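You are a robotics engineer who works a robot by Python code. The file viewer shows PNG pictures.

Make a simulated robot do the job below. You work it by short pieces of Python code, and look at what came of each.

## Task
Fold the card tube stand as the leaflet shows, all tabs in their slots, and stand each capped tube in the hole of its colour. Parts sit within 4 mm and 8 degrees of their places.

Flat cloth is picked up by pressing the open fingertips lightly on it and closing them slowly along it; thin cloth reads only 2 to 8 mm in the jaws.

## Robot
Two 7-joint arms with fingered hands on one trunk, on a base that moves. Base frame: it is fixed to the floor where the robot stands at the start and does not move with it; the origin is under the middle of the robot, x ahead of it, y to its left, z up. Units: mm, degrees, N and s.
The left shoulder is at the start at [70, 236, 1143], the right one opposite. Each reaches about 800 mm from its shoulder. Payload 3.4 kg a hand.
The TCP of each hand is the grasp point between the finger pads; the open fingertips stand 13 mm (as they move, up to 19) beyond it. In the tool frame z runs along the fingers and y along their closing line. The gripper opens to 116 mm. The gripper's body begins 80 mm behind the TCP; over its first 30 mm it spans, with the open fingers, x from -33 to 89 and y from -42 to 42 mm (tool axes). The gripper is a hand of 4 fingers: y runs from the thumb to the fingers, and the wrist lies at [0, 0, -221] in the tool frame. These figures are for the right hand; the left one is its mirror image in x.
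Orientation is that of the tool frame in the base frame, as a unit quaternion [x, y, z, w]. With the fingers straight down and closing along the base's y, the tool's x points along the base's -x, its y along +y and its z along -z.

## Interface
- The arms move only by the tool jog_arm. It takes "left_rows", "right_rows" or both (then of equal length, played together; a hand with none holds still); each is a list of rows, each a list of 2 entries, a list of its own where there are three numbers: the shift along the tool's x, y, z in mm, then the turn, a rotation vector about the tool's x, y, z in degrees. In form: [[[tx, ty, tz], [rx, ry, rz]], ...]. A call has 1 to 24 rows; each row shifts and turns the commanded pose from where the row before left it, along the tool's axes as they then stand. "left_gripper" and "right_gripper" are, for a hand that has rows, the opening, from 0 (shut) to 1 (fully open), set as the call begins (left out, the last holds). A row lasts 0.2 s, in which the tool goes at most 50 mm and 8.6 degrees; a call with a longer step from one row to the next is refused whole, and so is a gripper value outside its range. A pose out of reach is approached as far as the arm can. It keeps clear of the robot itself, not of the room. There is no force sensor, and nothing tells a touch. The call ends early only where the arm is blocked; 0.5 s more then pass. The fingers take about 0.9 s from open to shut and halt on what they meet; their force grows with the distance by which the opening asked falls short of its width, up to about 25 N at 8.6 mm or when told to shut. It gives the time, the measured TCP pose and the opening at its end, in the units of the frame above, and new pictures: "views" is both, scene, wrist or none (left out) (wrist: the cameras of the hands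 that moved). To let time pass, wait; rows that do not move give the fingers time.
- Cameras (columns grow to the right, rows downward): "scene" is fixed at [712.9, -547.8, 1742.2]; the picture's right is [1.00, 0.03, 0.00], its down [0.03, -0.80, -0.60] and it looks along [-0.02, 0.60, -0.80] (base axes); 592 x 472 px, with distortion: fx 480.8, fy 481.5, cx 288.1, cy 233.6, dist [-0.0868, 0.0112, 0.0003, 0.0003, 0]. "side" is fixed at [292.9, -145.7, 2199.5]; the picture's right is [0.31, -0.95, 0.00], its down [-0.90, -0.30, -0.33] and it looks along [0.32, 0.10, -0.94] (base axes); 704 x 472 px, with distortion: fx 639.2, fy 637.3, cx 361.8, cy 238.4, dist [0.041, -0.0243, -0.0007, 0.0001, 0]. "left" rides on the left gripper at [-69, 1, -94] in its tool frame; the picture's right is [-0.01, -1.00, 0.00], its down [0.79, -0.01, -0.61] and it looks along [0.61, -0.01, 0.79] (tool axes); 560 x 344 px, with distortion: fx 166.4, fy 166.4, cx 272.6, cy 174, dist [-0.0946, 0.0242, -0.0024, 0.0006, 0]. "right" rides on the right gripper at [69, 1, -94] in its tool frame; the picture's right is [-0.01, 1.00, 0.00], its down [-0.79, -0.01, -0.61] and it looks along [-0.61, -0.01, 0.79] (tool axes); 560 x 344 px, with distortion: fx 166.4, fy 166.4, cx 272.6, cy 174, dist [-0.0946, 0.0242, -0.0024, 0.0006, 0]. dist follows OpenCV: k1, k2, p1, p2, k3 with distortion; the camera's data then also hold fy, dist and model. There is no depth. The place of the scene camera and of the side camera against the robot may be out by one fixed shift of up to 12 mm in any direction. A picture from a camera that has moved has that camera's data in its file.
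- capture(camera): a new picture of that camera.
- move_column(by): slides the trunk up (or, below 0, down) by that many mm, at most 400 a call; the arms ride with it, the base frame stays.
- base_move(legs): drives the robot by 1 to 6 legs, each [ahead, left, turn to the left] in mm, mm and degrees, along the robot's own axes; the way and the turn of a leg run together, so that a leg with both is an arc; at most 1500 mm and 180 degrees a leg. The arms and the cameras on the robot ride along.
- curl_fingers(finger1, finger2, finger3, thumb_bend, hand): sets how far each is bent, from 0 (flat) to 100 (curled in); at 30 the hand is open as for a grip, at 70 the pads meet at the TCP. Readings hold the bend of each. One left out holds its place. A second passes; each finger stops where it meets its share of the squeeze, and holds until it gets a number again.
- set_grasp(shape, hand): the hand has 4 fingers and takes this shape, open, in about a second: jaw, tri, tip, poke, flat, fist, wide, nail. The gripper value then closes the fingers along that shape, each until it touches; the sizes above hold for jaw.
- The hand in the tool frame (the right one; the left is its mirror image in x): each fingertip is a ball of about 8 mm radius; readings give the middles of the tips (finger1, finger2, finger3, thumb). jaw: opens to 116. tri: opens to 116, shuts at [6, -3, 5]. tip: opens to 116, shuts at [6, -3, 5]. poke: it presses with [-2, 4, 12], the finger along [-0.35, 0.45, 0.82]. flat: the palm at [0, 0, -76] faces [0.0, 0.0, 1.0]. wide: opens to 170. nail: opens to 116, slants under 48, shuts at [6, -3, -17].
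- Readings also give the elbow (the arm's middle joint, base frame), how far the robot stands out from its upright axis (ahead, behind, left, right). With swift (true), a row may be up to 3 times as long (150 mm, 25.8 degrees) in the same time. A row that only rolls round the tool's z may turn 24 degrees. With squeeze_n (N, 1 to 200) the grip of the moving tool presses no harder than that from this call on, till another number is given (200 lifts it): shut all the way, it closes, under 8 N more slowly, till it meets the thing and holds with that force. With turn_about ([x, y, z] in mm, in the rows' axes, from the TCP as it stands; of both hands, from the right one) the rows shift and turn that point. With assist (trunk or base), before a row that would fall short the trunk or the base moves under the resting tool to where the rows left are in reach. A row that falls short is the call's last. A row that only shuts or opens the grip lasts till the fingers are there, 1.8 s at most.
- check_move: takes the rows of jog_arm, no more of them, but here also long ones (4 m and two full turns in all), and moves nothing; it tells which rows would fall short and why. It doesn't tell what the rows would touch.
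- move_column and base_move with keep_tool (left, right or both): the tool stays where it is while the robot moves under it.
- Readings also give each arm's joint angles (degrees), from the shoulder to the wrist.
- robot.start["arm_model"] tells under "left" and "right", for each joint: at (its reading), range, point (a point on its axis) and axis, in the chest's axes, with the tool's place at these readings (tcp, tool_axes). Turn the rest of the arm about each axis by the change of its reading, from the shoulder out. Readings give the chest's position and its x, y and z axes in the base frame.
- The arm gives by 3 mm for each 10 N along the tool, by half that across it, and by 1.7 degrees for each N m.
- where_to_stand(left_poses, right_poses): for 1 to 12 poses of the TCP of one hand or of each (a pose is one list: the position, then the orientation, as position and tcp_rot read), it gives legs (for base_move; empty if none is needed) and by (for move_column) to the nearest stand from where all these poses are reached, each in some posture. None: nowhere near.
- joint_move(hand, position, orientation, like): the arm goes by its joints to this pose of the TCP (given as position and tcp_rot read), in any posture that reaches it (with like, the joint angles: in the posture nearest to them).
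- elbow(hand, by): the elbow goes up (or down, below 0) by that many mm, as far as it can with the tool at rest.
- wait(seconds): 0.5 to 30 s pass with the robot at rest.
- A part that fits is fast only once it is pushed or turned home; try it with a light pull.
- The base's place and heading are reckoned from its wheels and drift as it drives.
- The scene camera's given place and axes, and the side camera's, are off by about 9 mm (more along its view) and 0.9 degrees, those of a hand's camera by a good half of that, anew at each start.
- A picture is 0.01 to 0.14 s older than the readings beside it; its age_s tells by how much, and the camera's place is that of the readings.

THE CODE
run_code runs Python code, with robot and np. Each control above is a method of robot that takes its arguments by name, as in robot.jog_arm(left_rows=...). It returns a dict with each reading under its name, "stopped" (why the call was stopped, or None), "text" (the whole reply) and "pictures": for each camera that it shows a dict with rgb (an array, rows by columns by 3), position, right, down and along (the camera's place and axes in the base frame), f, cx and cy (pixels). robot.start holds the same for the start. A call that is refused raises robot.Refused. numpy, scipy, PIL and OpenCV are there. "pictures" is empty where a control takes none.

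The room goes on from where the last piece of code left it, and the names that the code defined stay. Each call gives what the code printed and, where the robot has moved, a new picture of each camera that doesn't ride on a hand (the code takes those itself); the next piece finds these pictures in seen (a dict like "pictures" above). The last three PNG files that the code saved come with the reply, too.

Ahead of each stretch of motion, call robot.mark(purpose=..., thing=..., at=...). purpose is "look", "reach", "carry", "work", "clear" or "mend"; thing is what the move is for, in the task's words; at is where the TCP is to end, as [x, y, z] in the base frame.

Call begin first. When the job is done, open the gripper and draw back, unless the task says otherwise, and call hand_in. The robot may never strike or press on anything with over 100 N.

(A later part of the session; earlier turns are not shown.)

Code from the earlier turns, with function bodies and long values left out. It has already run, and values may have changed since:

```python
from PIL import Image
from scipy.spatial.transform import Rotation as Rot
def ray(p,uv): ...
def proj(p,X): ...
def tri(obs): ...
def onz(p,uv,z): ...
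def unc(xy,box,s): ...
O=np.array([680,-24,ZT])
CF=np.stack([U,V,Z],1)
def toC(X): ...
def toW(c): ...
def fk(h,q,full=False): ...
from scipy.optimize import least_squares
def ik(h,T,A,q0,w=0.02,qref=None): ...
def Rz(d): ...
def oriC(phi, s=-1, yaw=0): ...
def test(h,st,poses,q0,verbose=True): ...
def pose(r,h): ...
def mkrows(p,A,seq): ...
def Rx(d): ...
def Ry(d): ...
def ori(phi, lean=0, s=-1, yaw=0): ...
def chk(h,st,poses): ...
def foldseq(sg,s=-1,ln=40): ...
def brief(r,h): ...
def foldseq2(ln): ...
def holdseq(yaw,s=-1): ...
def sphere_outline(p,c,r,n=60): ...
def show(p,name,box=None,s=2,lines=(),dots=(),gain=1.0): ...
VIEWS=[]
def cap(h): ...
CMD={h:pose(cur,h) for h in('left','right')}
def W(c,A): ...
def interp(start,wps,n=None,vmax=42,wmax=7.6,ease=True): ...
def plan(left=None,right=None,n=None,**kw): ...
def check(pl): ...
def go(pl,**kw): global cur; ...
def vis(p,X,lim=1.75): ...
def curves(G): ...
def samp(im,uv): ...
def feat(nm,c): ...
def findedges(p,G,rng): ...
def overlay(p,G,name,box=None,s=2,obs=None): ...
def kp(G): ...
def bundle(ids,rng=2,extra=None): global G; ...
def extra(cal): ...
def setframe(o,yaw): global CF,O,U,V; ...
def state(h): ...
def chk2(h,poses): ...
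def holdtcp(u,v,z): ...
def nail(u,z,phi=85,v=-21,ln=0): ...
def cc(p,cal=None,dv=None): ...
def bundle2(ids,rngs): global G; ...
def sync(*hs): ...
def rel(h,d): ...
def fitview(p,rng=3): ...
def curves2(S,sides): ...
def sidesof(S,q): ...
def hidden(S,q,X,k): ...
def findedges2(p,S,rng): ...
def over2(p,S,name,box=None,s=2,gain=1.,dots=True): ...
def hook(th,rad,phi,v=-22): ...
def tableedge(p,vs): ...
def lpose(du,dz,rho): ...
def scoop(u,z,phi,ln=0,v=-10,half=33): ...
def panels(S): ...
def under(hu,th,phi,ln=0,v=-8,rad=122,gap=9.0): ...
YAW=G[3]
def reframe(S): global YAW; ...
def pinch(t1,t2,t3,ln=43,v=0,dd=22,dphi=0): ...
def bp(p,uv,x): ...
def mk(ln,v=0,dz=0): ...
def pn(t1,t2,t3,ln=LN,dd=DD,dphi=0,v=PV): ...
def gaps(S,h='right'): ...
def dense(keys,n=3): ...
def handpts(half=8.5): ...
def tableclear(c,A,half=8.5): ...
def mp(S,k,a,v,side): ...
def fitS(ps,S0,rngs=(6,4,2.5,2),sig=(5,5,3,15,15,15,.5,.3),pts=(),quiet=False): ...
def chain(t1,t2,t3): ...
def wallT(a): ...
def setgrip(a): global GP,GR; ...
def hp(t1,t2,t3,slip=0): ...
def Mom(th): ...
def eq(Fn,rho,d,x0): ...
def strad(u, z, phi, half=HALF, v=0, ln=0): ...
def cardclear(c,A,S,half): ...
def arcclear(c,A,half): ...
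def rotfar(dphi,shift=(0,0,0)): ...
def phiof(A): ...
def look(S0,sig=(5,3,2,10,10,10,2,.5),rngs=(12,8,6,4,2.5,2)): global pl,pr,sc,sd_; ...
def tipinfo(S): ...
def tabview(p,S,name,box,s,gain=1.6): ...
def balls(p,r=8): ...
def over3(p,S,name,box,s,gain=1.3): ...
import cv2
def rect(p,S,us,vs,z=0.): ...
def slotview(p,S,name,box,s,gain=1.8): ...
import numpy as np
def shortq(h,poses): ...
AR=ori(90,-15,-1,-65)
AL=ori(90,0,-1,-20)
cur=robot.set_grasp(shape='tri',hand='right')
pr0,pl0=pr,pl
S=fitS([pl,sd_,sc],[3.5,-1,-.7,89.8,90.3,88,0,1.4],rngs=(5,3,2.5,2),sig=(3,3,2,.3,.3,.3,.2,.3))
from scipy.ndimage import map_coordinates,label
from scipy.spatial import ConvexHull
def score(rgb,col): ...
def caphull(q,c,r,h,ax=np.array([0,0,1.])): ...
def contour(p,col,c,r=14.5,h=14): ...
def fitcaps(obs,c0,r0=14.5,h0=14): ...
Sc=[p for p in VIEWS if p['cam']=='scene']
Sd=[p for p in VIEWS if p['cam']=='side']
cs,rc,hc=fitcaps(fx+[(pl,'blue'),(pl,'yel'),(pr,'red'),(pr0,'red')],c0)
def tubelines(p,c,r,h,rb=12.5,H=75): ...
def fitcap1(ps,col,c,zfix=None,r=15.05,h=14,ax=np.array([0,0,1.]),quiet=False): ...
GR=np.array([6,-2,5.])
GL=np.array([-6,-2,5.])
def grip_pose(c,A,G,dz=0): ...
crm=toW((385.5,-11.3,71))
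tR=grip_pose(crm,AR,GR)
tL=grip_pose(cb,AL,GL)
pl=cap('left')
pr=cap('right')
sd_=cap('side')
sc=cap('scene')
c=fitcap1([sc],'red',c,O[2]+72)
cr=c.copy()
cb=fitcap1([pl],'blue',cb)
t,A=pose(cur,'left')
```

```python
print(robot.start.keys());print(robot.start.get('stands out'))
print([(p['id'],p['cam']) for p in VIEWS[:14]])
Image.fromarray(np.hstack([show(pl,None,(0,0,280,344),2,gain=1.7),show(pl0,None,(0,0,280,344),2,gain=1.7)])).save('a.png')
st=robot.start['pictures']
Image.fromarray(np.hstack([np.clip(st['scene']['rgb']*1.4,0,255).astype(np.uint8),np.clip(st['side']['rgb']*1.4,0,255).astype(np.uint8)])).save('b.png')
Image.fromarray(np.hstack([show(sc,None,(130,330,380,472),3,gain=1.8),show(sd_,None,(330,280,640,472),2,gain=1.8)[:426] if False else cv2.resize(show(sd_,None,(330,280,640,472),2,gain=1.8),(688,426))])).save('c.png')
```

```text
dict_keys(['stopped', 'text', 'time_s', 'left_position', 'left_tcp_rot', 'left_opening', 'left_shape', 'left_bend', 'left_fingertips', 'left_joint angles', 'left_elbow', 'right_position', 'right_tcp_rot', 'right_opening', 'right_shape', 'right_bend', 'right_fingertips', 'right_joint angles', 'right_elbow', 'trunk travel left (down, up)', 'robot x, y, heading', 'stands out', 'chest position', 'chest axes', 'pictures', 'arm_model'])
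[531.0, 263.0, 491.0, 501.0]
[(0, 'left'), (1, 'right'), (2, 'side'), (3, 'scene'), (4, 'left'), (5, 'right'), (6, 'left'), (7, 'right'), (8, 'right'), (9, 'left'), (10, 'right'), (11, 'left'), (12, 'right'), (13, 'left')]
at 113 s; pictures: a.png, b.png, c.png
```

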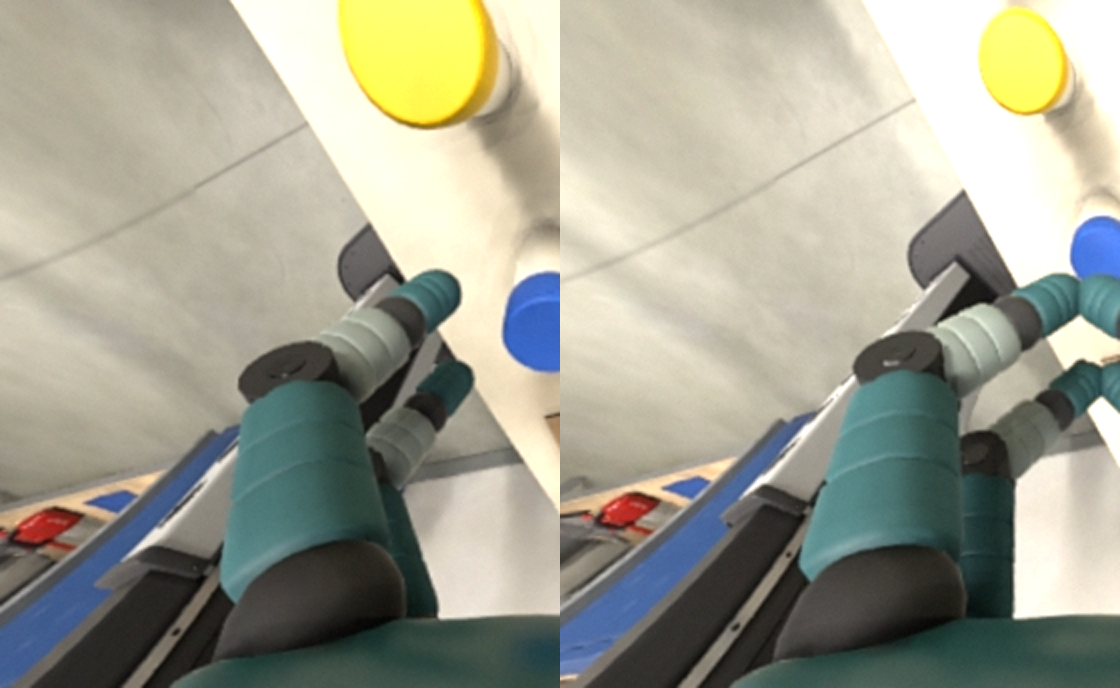

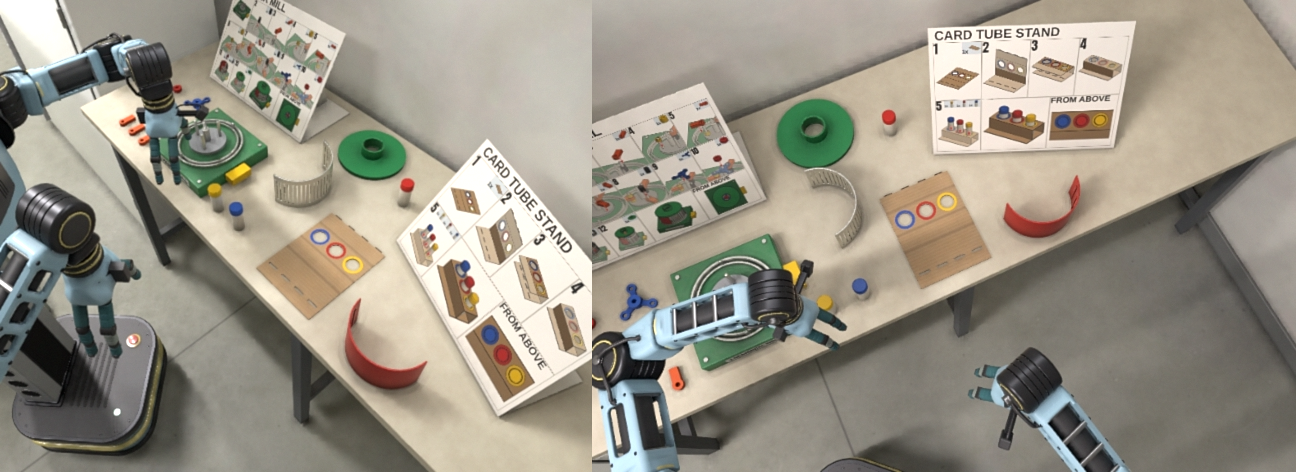

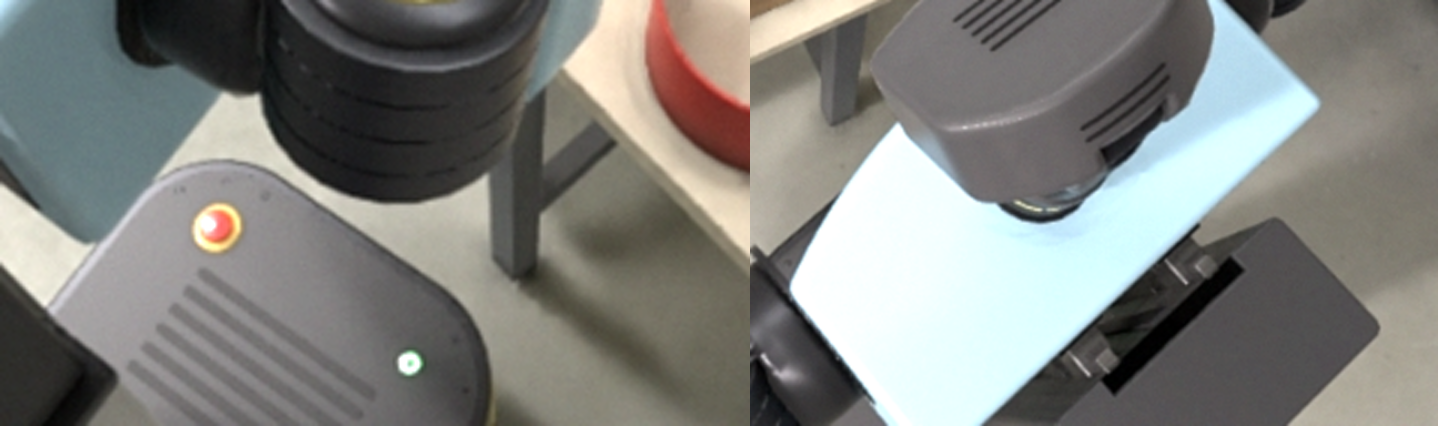

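```python
s0=VIEWS[3];d0=VIEWS[2]
show(s0,'a.png',(0,290,200,472),6,gain=1.7)
# leg foot
b3=((130,330),3)
for xy in((492,265),(515,280),(537,268)): print('leg foot',toC(onz(cc(sc),unc(xy,*b3),0)))
b2=((330,280),688/310)
for xy in((825-750,112),(835-750,124),(857-750,116)): print('leg foot side',toC(onz(cc(sd_),unc(xy,*b2),0)))
print('robot',toC([434.1,-272.7,0]),56.2-YAW)
# e-stop and lamp seen in both stands
for z in(150,200,250,300):
    out=[]
    for a,b in(((133,341),(217,228)),((117,411.5),(409,363))):
        X0=onz(s0,np.array(a,float),z);X1=onz(cc(sc),unc(b,*b3),z);r=Rz(-56.2)@(X1-[434.1,-272.7,0])
        out.append((X0[:2].round(0).tolist(),r[:2].round(0).tolist()))
    print(z,out)
```

```text
leg foot [   3.82  -37.46 -852.49]
leg foot [  12.31  -68.53 -852.49]
leg foot [  41.1   -75.56 -852.49]
leg foot side [  35.02  -24.24 -852.49]
leg foot side [  11.36  -30.32 -852.49]
leg foot side [   8.19  -66.78 -852.49]
robot [-331.92  -16.9  -852.49] 15.436361736430094
150 [([134.0, 142.0], [152.0, 143.0]), ([134.0, -110.0], [151.0, -114.0])]
200 [([153.0, 120.0], [144.0, 127.0]), ([152.0, -124.0], [143.0, -122.0])]
250 [([171.0, 98.0], [137.0, 111.0]), ([170.0, -137.0], [136.0, -131.0])]
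300 [([189.0, 77.0], [130.0, 95.0]), ([188.0, -151.0], [129.0, -139.0])]
at 113 s; pictures: a.png
```

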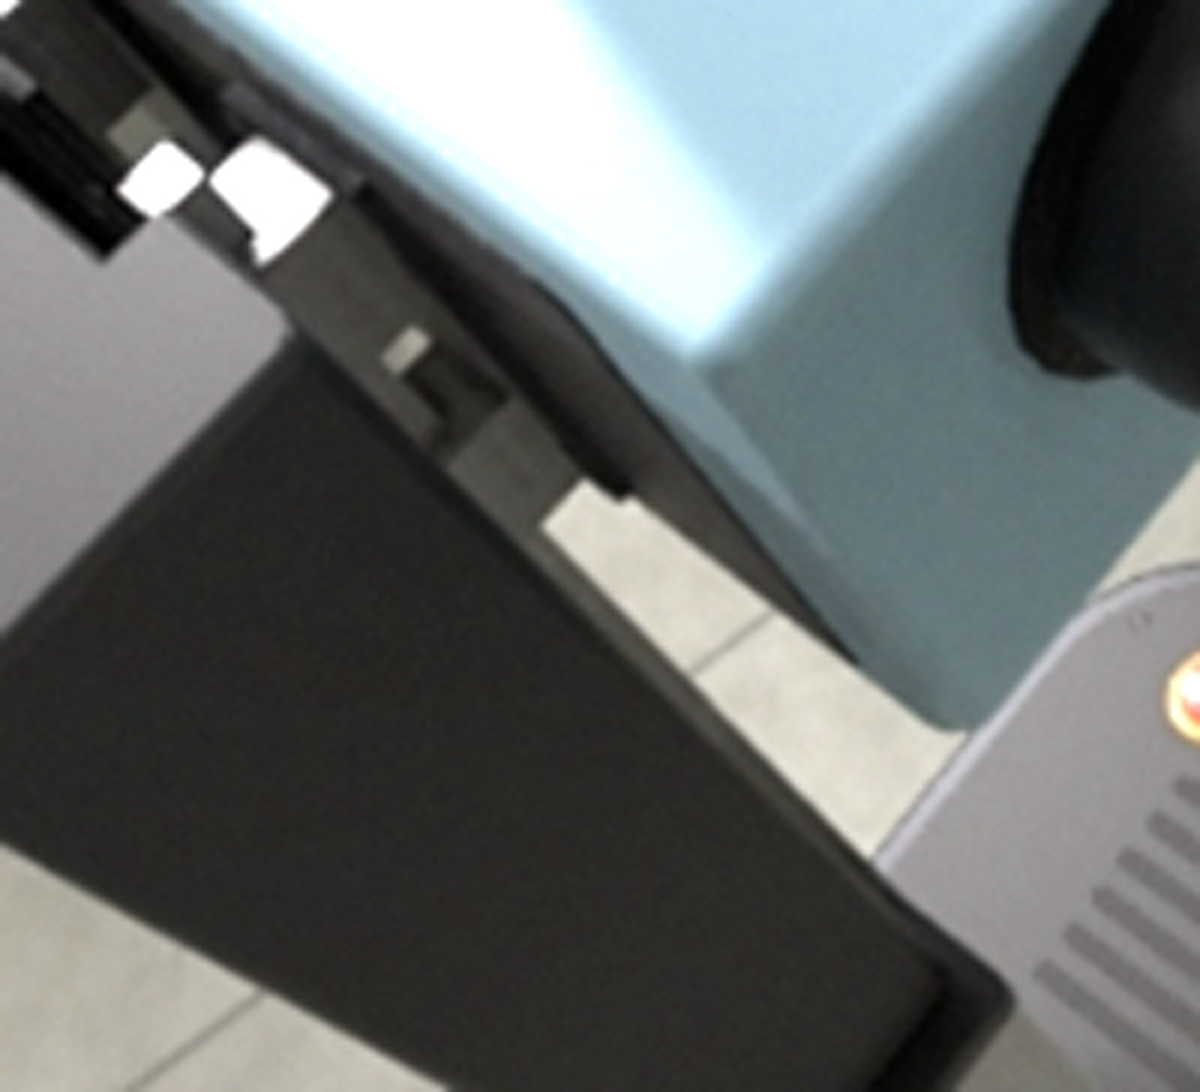

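```python
for xy in((110,240),(165,172),(215,159),(280,180),(360,232),(440,286),(478,335),(492,400)):
    X=onz(cc(sc),unc(xy,*b3),185);r=Rz(-56.2)@(X-[434.1,-272.7,0]);print(r[:2].round(0),round(np.hypot(*r[:2])))
for xy in((166,352),(166,385),(158,420),(146,447),(125,463),(100,466)):
    for z in(100,):
        X=onz(st['scene']|{'cam':'scene'} if False else dict(s0),np.array(xy,float),z);print('bumper',X[:2].round(0),round(np.hypot(*X[:2])))
# table's far edge from the right camera
for xy in((0,297),(270,352),(475,400),(610,423)): print('far edge',toC(onz(cc(pr),np.array(xy)/2,O[2]-1.5)))
for xy in((243,250),(345,0),(0,133)): print('leaflet foot',toC(onz(cc(pr),np.array(xy)/2,O[2])))
BX=np.array([434.1,-272.7,0.])
def virt(p,turn,sh=(0,0),dz=0):
    # pose p (world) as it would lie relative to the robot after the base has shifted by sh (C axes) and turned
    R=Rz(-turn);return BX+R@(p[0]-BX-CF@np.r_[sh,0])-[0,0,dz],R@p[1]
def chkv(h,poses,turn,sh=(0,0),dz=0,pre=()):
    r=robot.check_move(**{h+'_rows':mkrows(*CMD[h],[W(*p) for p in pre]+[virt(W(*p),turn,sh,dz) for p in poses])});return brief(r,h)
AV=lambda y,le=0: ori(90,-le,-1,y)
for turn,sh in((30,(0,0)),(40,(0,0)),(30,(30,60)),(40,(30,80))):
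    for le in(0,10):
        print(turn,sh,le,chkv('right',[((330,0,160),AV(-90,le)),((460,-50,125),AV(-100,le)),((471+12,-55,68),AV(-100,le)),((460,-50,125),AV(-100,le)),((300,0,140),AV(-50,le)),((63,-1,135),AV(0,le)),((63,-1,68),AV(0,le))],turn,sh,pre=[((330,-30,150),AR)]))
```

```text
[ 72. 221.] 232
[163. 219.] 273
[206. 182.] 274
[226. 107.] 250
[228.   0.] 228
[ 227. -103.] 250
[ 207. -164.] 264
[ 162. -210.] 265
bumper [247. 126.] 277
bumper [268.   4.] 268
bumper [ 262. -117.] 287
bumper [ 238. -206.] 314
bumper [ 179. -259.] 315
bumper [  99. -273.] 290
far edge [ 566.96 -292.61   -1.5 ]
far edge [ 565.89 -154.43   -1.5 ]
far edge [571.73   8.47  -1.5 ]
far edge [564.93 147.67  -1.5 ]
leaflet foot [ 462.59 -148.88    0.  ]
leaflet foot [340.33 -96.31   0.  ]
leaflet foot [ 437.4  -215.87    0.  ]
30 (0, 0) 0 4, 5, 7:the arm is stret
30 (0, 0) 10 7, 8:joint 4 at its e
40 (0, 0) 0 4, 7, 8:the arm is stret
40 (0, 0) 10 7, 8:joint 4 at its e
30 (30, 60) 0 7, 8:joint 4 at its e
30 (30, 60) 10 7, 8:joint 4 at its e
40 (30, 80) 0 7, 8:joint 4 at its e
40 (30, 80) 10 7, 8:joint 4 at its e
at 113 s; pictures: scene, side
```

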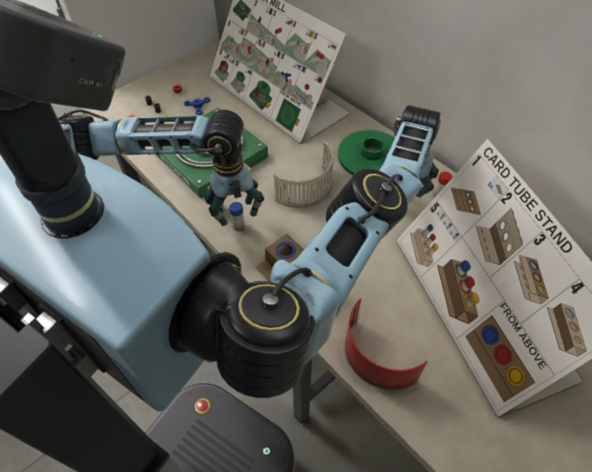

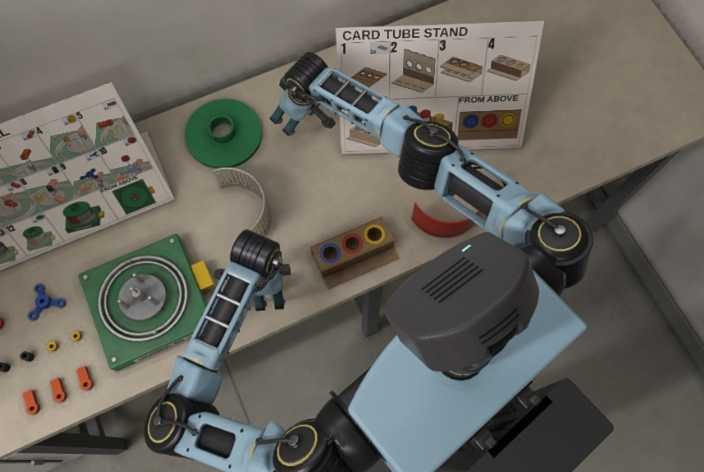

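```python
sync('right')
t,A=CMD['left'];tL=(t+A@np.array([-8,-2.3,-.5]),A)
wR=[W((358,-8,130),AR),W((270,-15,172),ori(90,-8,-1,-55)),W((165,-175,190),ori(90,0,-1,-45))]
print(shortq('right',[(toC(p[0]),CF.T@p[1]) for p in wR]))
R_=interp(CMD['right'],wR,vmax=42)
L_=[((t+tL[0])/2+.25*(tL[0]-t),A)]+[tL]*(len(R_)-1)
robot.mark(purpose="reach",thing="blue tube (left hand grips; right hand draws back)",at=list(tL[0]))
go({'left':L_,'right':R_},left_gripper=0.0,squeeze_n=7)
print(cur['left_fingertips'])
pl=cap('left');sd_=cap('side');sc=cap('scene')
show(pl,'a.png',(170,70,380,250),5,balls(pl),gain=1.3)
```

```text
ok
left tcpC [ 45.92 198.7   69.41] meas-cmd(C) [-1.81 -0.9  -1.09] rot(tool) [-0.1  -0.35 -0.01] open 2.7 q [  49.   35.  -66.  108. -122.   97.   28.]
   tipsC [[44.7, 219.7, 65.7], [30.7, 184.4, 64.2], [49.9, 176.9, 64.6], [59.1, 214.1, 65.3]] bend [70.0, 68.0, 68.0, 72.0]
right tcpC [ 162.57 -176.75  191.81] meas-cmd(C) [-2.43 -1.75  1.81] rot(tool) [0.25 0.07 0.22] open 52.3 q [ 64.  66. -61. 115. -98.  99. 106.]
   tipsC [[125.1, -166.1, 186.7], [152.5, -139.4, 188.4], [200.8, -187.4, 186.7], [174.5, -213.2, 188.4]] bend [52.0, 52.0, 52.0, 52.0]
[[-19.3, 8.3, 3.8], [18.7, 9.4, 5.1], [19.2, -11.2, 4.7], [-18.9, -7.1, 4.2]]
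at 117 s; pictures: scene, side, a.png
```

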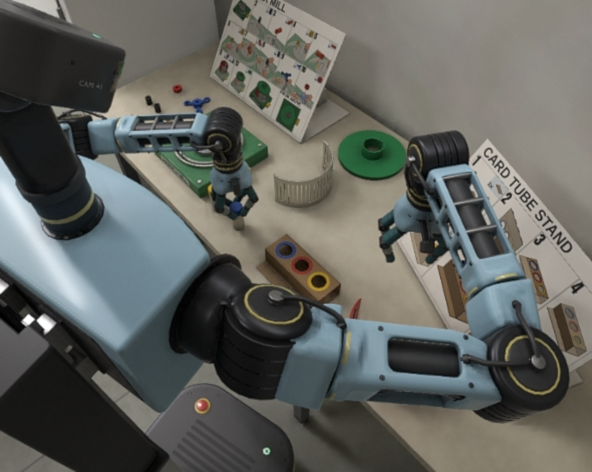

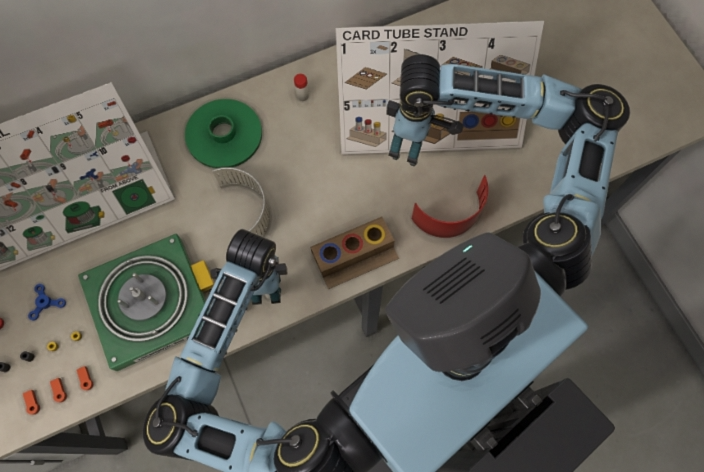

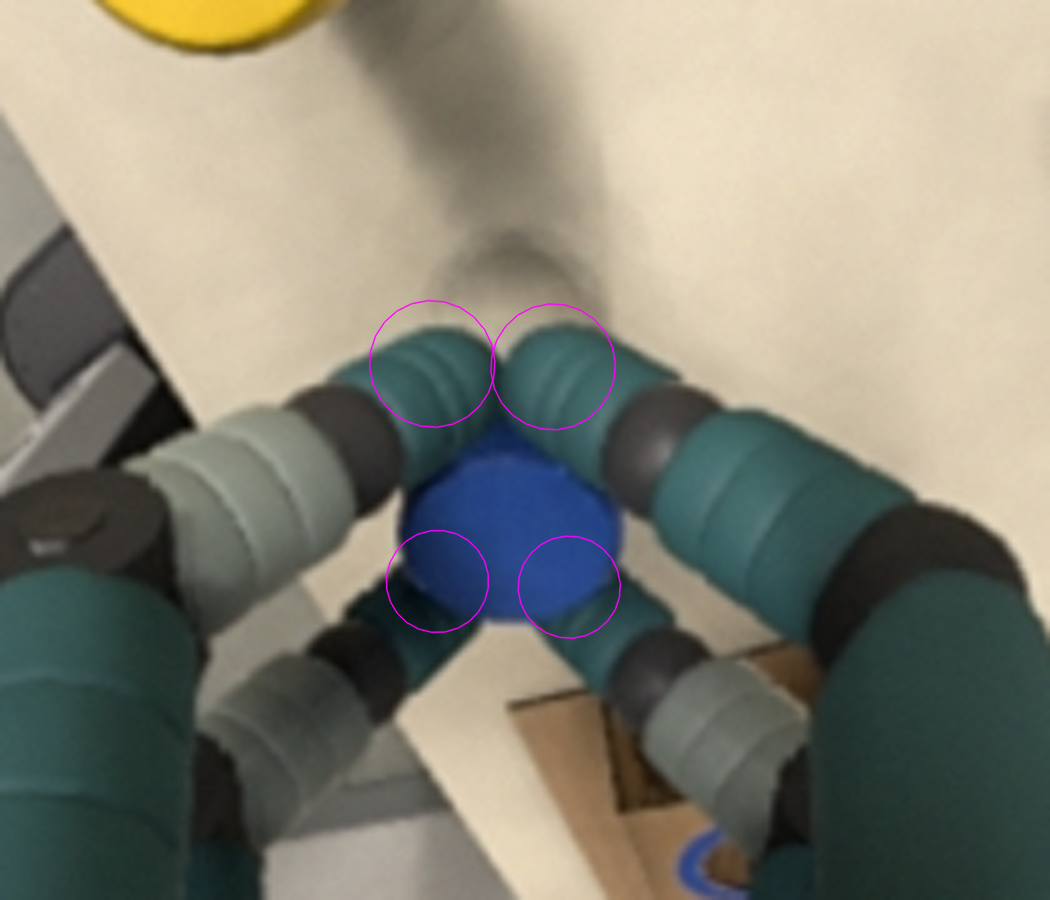

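```python
def fitring(p,pix,c0,r,z=None,n=np.array([0,0,1.])):
    q=cc(p);w=np.linspace(0,2*np.pi,720);a=np.cross(n,[1.,0,0]);a/=np.linalg.norm(a);b=np.cross(n,a)
    ring=r*(np.outer(np.cos(w),a)+np.outer(np.sin(w),b));pix=np.array(pix,float)
    def f(x):
        H=ConvexHull(proj(q,x+ring));e=(pix@H.equations[:,:2].T+H.equations[:,2]).max(1)
        return np.r_[e,0 if z is None else (x[2]-z)/.5]
    s=least_squares(f,c0,diff_step=1e-5);return s.x,np.round(s.fun,1)
b5=((170,70),5)
c1,e=fitring(pl,[unc(xy,*b5) for xy in((399,532),(622,533),(510,621),(505,455),(430,590),(590,588))],cb,14.9,cb[2]);print(toC(c1),e)
t,A=pose(cur,'left');TB=A.T@(c1-t);print('cap top in tool',TB)
hole=lambda S,j: mp(S,2,30,52*j,-1)
print('holes',[toC(hole(S,j)).round(1) for j in(1,0,-1)])
sync('left');t,A=CMD['left']
d=hole(S,1)-c1;d[2]=0
up=np.array([0,0,1.])
wL=[(t+22*up,A),(t+58*up+.12*d,A),(t+62*up+.6*d,A),(t+54*up+d,A)]
robot.mark(purpose="carry",thing="blue tube to the blue hole",at=list(t+d+2.5*up))
go(plan(left=wL,vmax=32))
pl=cap('left');sd_=cap('side');sc=cap('scene')
show(pl,'a.png',(200,60,350,210),7,gain=1.4)
print(cur['left_fingertips'])
```

```text
[ 46.31 194.16  72.63] [ 0.5  0.8  0.  -0.8 -0.4 -0.8 -0.1]
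cap top in tool [ 4.11 -1.92 -3.25]
holes [array([64.1, 50.5, 43.2]), array([63.6, -1.5, 43.2]), array([ 63. , -53.5,  43.2])]
left tcpC [ 62.1   53.91 124.91] meas-cmd(C) [-1.65 -1.17  1.5 ] rot(tool) [-0.16 -0.03  0.  ] open 2.6 q [  62.   10.  -75.   97. -117.  102.   45.]
   tipsC [[60.9, 74.9, 121.3], [46.9, 39.6, 119.7], [66.1, 32.1, 120.0], [75.2, 69.3, 120.8]] bend [70.0, 68.0, 68.0, 72.0]
[[-19.3, 8.3, 3.8], [18.7, 9.4, 5.1], [19.2, -11.2, 4.7], [-18.9, -7.1, 4.2]]
at 119 s; pictures: scene, side, a.png
```

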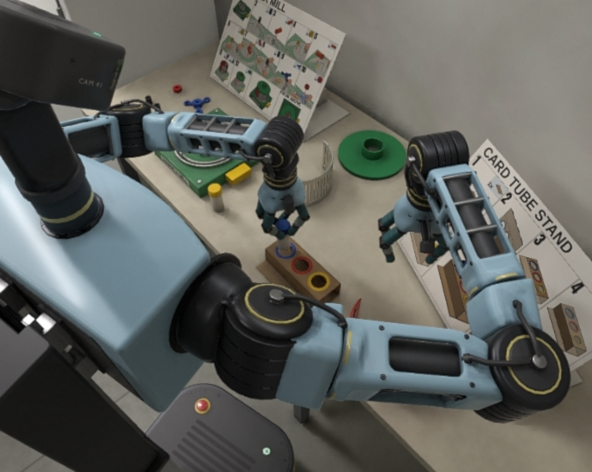

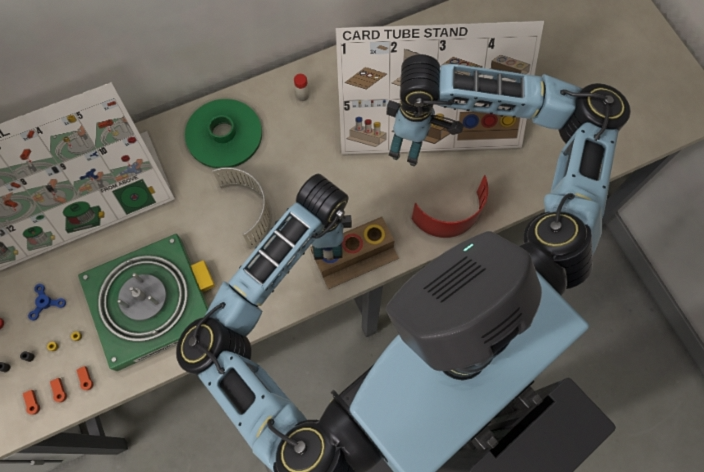

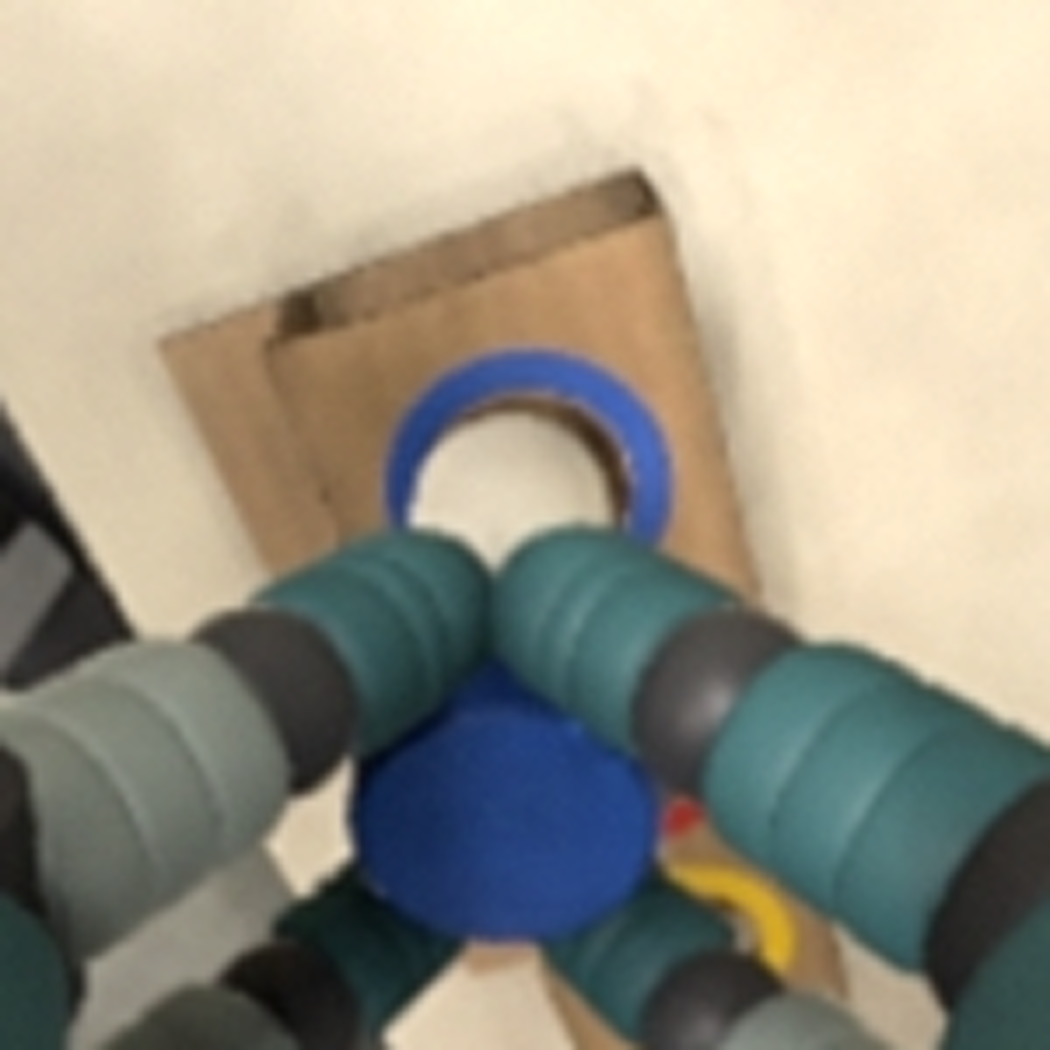

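```python
def edgepts(p,chan,ctr,angs,r0,r1):
    g=chan(p['rgb'].astype(float));out=[]
    for w in np.radians(angs):
        t=np.arange(r0,r1,.05);X=np.array(ctr)+np.outer(t,[np.sin(w),-np.cos(w)])
        v=map_coordinates(g,[X[:,1],X[:,0]],order=3);dv=np.gradient(v);out.append(X[np.argmin(dv)])
    return np.array(out)
b7=((200,60),7)
t,A=pose(cur,'left');ctop=t+A@TB
c1,e=fitring(pl,[unc(xy,*b7) for xy in((354,820),(659,826),(505,940),(505,708),(400,908),(612,905))],ctop,14.9,ctop[2]);print('cap top',toC(c1),e)
P=edgepts(pl,lambda a:a[...,0]+a[...,1],unc((512,512),*b7),np.arange(-88,90,8),10,20)
for rb in(13.5,14,14.5):
    cf,e=fitring(pl,P,c1-[0,0,74],rb,c1[2]-74);print(rb,'foot',toC(cf),'rms %.2f'%np.std(e),e[-1])
Q=edgepts(pl,lambda a:a[...,2]-a[...,0],unc((530,490),*b7),np.arange(-100,108,8),17,25)
ch,e=fitring(pl,Q,hole(S,1),22.6,hole(S,1)[2]);print('hole',toC(ch),'rms %.2f'%np.std(e),e[-1])
S1=fitS([pl,sd_,sc],S,rngs=(4,2.5,2),sig=(3,3,2,.3,.3,.3,.2,.3));print(toC(hole(S1,1)));del pl['dv']
def circ(p,c,r):
    w=np.linspace(0,2*np.pi,49);return proj(cc(p),c+r*np.c_[np.cos(w),np.sin(w),0*w])
cf,e=fitring(pl,P,c1-[0,0,74],14,c1[2]-74)
show(pl,'a.png',(245,100,305,200),11,[circ(pl,cf,14),circ(pl,ch,22.6),circ(pl,ch,16.2),circ(pl,c1,14.9)],gain=1.4)
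```

```text
cap top [ 62.73  49.45 128.12] [ 0.2  0.4 -0.2 -0.3  0.1 -0.3 -0. ]
13.5 foot [64.07 53.15 54.25] rms 0.51 0.3
14 foot [63.86 52.56 54.19] rms 0.34 0.2
14.5 foot [63.64 51.95 54.14] rms 0.21 0.0
hole [65.45 49.04 43.25] rms 0.08 0.0
S [ 3.56 -1.   -0.39 90.06 90.77 88.11  0.13  1.66] sd [0.21 0.18 0.12 0.21 0.27 0.3  0.16 0.25] rms 0.52 [70, 130, 141]
   left true-reading (C) [-1.3   0.82 -0.49]
   hinges/tip (C) [[93.6, -1.6, 0.6], [93.4, -1.6, 42.6], [33.4, -1.2, 41.6], [32.8, -1.2, 1.6]]
[63.76 50.59 43.36]
at 119 s; pictures: a.png
```

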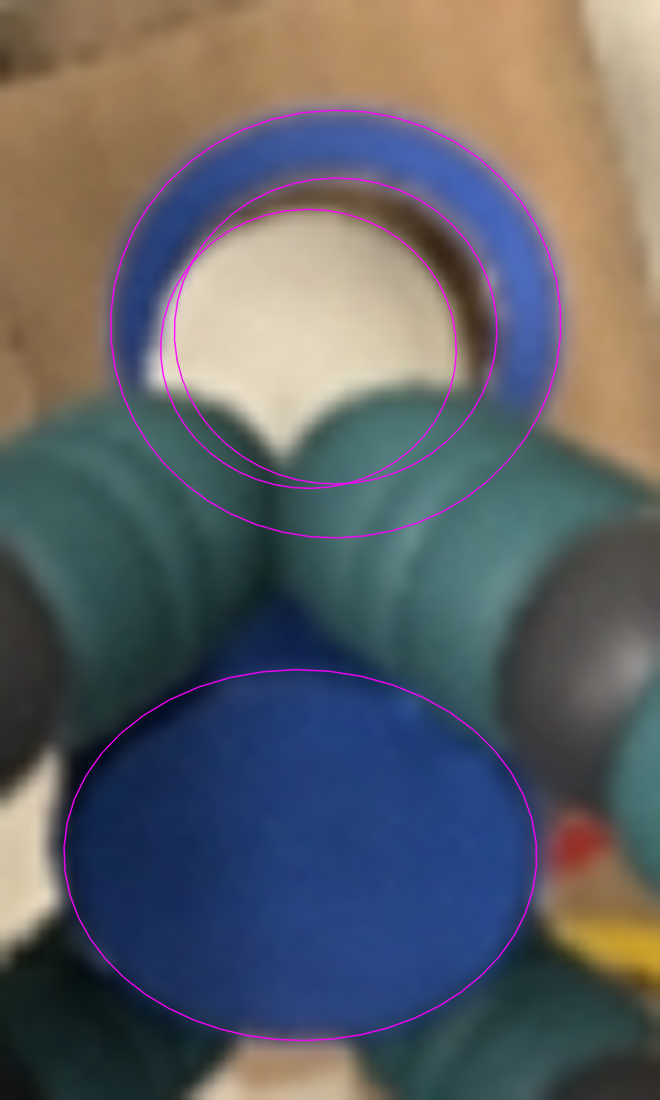

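```python
def insert_path(h,ctop,foot,holec,zfloor,steps=(8,16,28,40)):
    t,A=pose(cur,h);ax=(ctop-foot)/np.linalg.norm(ctop-foot)
    rv=np.cross(ax,up);R=Rot.from_rotvec(rv/np.linalg.norm(rv)*np.arcsin(np.linalg.norm(rv))).as_matrix()
    f1=np.r_[holec[:2],foot[2]];t1=f1+R@(t-foot);A1=R@A;D=foot[2]-zfloor
    print('tilt %.1f'%np.degrees(np.arcsin(np.linalg.norm(rv))),'foot shift (C)',((f1-foot)@CF).round(1),'descent %.1f'%D)
    return [(t1-up*d,A1) for d in (3,)+tuple(steps)+(D-4,D)]
cf=(cf+fitring(pl,P,c1-[0,0,74],14.3,c1[2]-74)[0])/2
sync('left')
L_=insert_path('left',c1,cf,ch,O[2]+1.3)
print(toC(L_[-1][0]))
robot.mark(purpose="carry",thing="blue tube into the blue hole",at=list(L_[-1][0]))
go({'left':L_})
pl=cap('left');sd_=cap('side');sc=cap('scene')
show(pl,'a.png',(170,20,380,230),5,gain=1.4)
show(sc,'b.png',(250,200,350,310),9,gain=1.5)
```

```text
tilt 2.4 foot shift (C) [ 1.7 -3.3  0. ] descent 52.9
[64.77 53.36 71.93]
left tcpC [65.96 53.49 71.61] meas-cmd(C) [ 1.2   0.12 -0.32] rot(tool) [0.33 0.29 0.  ] open 2.7 q [  58.   12.  -78.   92. -120.   94.   41.]
   tipsC [[64.7, 74.3, 67.0], [50.7, 38.9, 67.3], [69.9, 31.4, 67.7], [79.0, 68.6, 66.7]] bend [70.0, 69.0, 68.0, 72.0]
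at 120 s; pictures: scene, side, a.png, b.png
```

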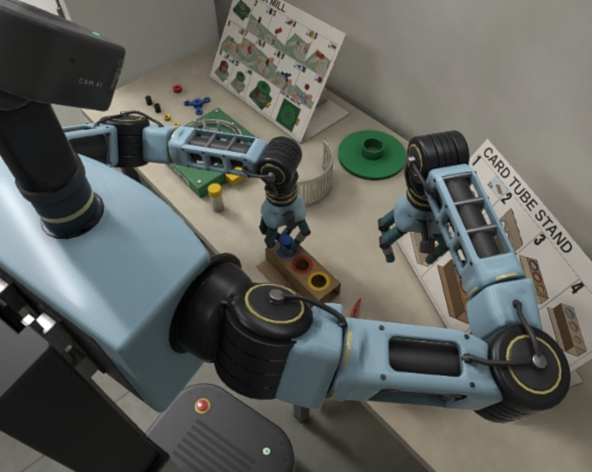

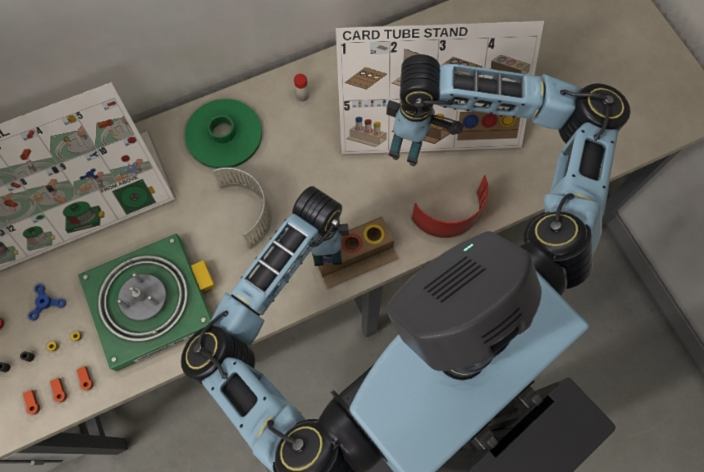

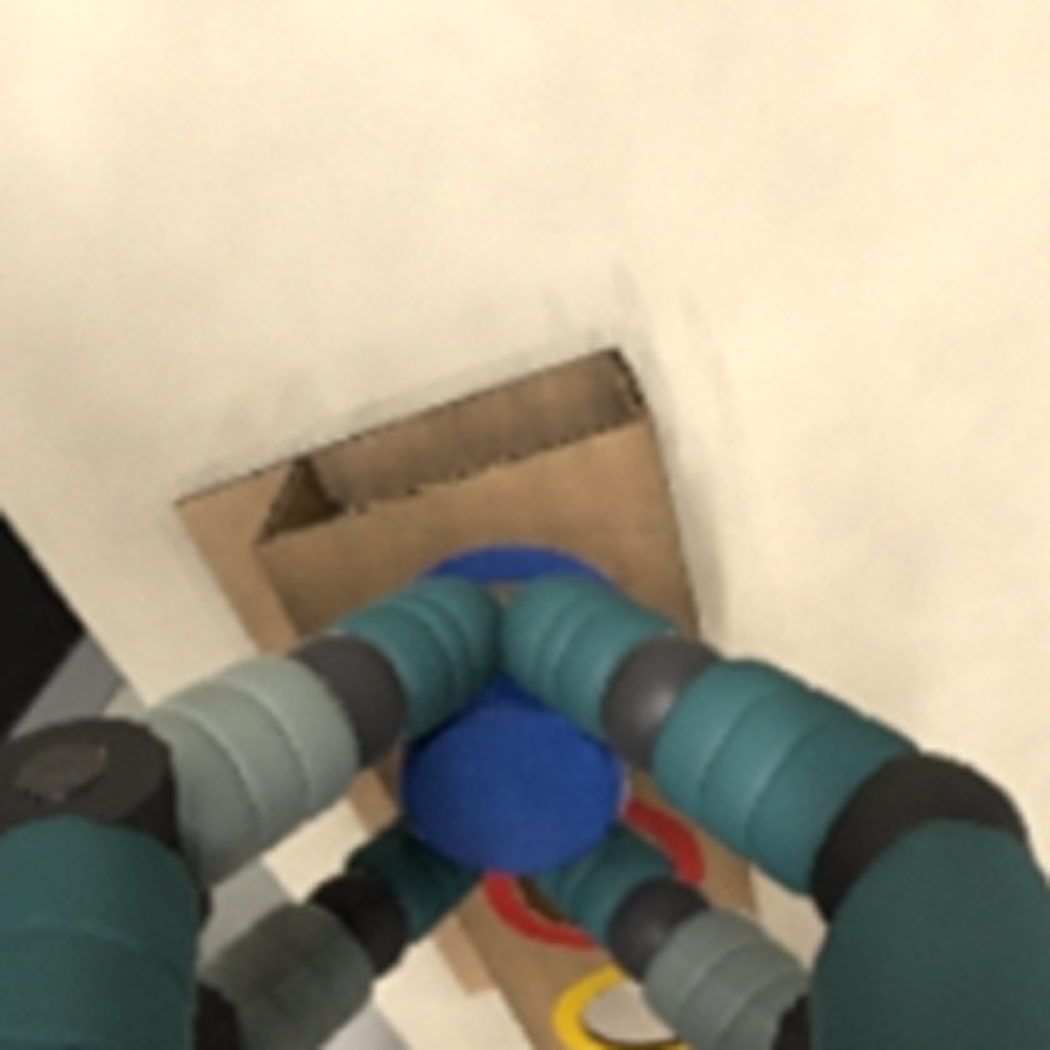

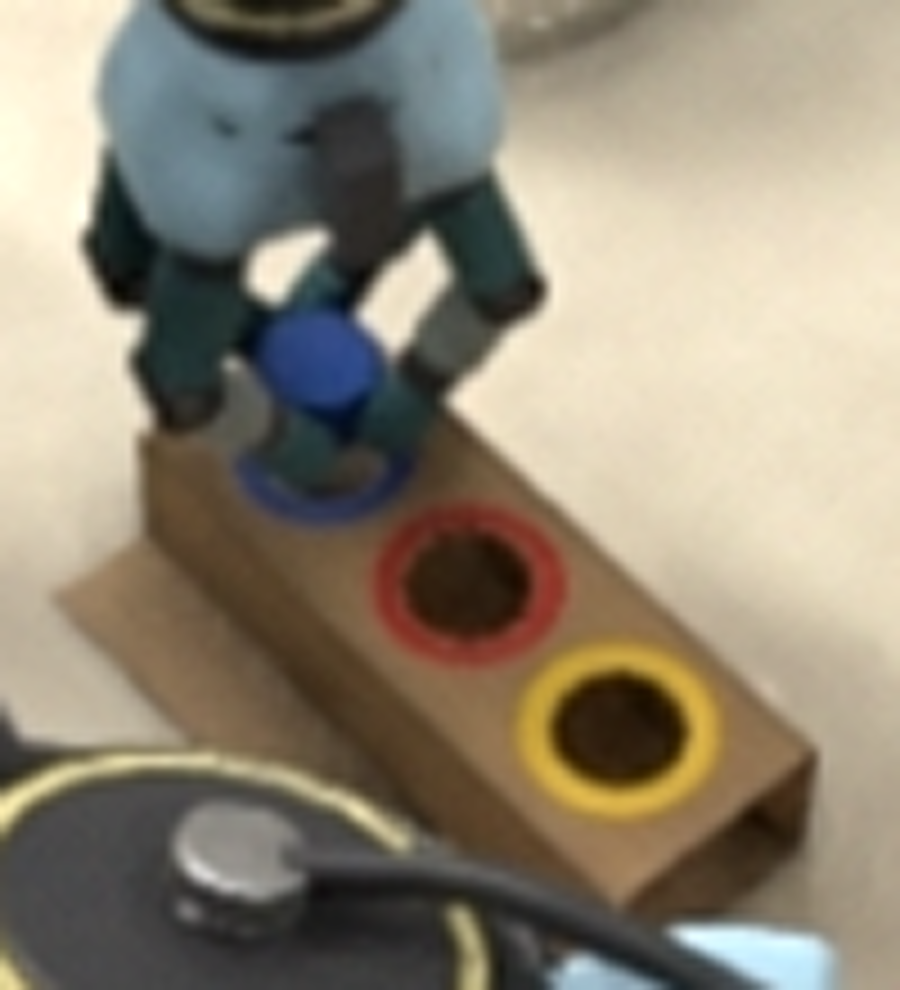

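```python
cy=toW((44.6,275.7,72.5));TG=np.array([3.8,-2,-3.3])
Ay=CF@AL;ty=cy-Ay@TG
t,A=CMD['left']
robot.mark(purpose="clear",thing="blue tube",at=list(t+45*up))
ok=go({'left':[CMD['left']]*2+[(t+6*up,A),(t+24*up,A)]},left_gripper=0.45)
robot.mark(purpose="reach",thing="yellow tube",at=list(ty))
if ok: go(plan(left=[(t+42*up+CF@[-3,25,0],Ay),(ty+44*up+CF@[3,-35,0],Ay),(ty+26*up,Ay),(ty,Ay)],vmax=36))
pl=cap('left');sd_=cap('side');sc=cap('scene')
show(pl,'a.png',(170,70,380,250),5,gain=1.3)
show(sc,'b.png',(190,150,350,310),6,gain=1.5)
cy=fitcap1([pl],'yel',cy)
t,A=pose(cur,'left');print('cap top in tool',A.T@(cy-t))
```

```text
left tcpC [66.06 56.05 96.11] meas-cmd(C) [1.29 2.68 0.18] rot(tool) [0.49 0.32 0.  ] open 51.9 q [  60.   12.  -76.   95. -118.   96.   42.]
   tipsC [[40.9, 84.5, 90.0], [27.0, 49.6, 92.0], [92.3, 26.4, 91.7], [104.3, 62.3, 90.6]] bend [52.0, 52.0, 52.0, 52.0]
left tcpC [ 44.7  282.14  67.11] meas-cmd(C) [ 0.68  2.18 -2.09] rot(tool) [ 0.26  0.38 -0.01] open 51.9 q [  54.   49.  -71.  107. -114.   88.   19.]
   tipsC [[19.6, 310.8, 61.6], [5.7, 275.8, 62.3], [71.0, 252.6, 62.1], [83.0, 288.6, 62.2]] bend [52.0, 52.0, 52.0, 52.0]
yel [ 43.4 275.3  73.6] rms 0.63 [48]
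cap top in tool [ 6.92 -1.2  -6.48]
at 125 s; pictures: scene, side, a.png, b.png
```

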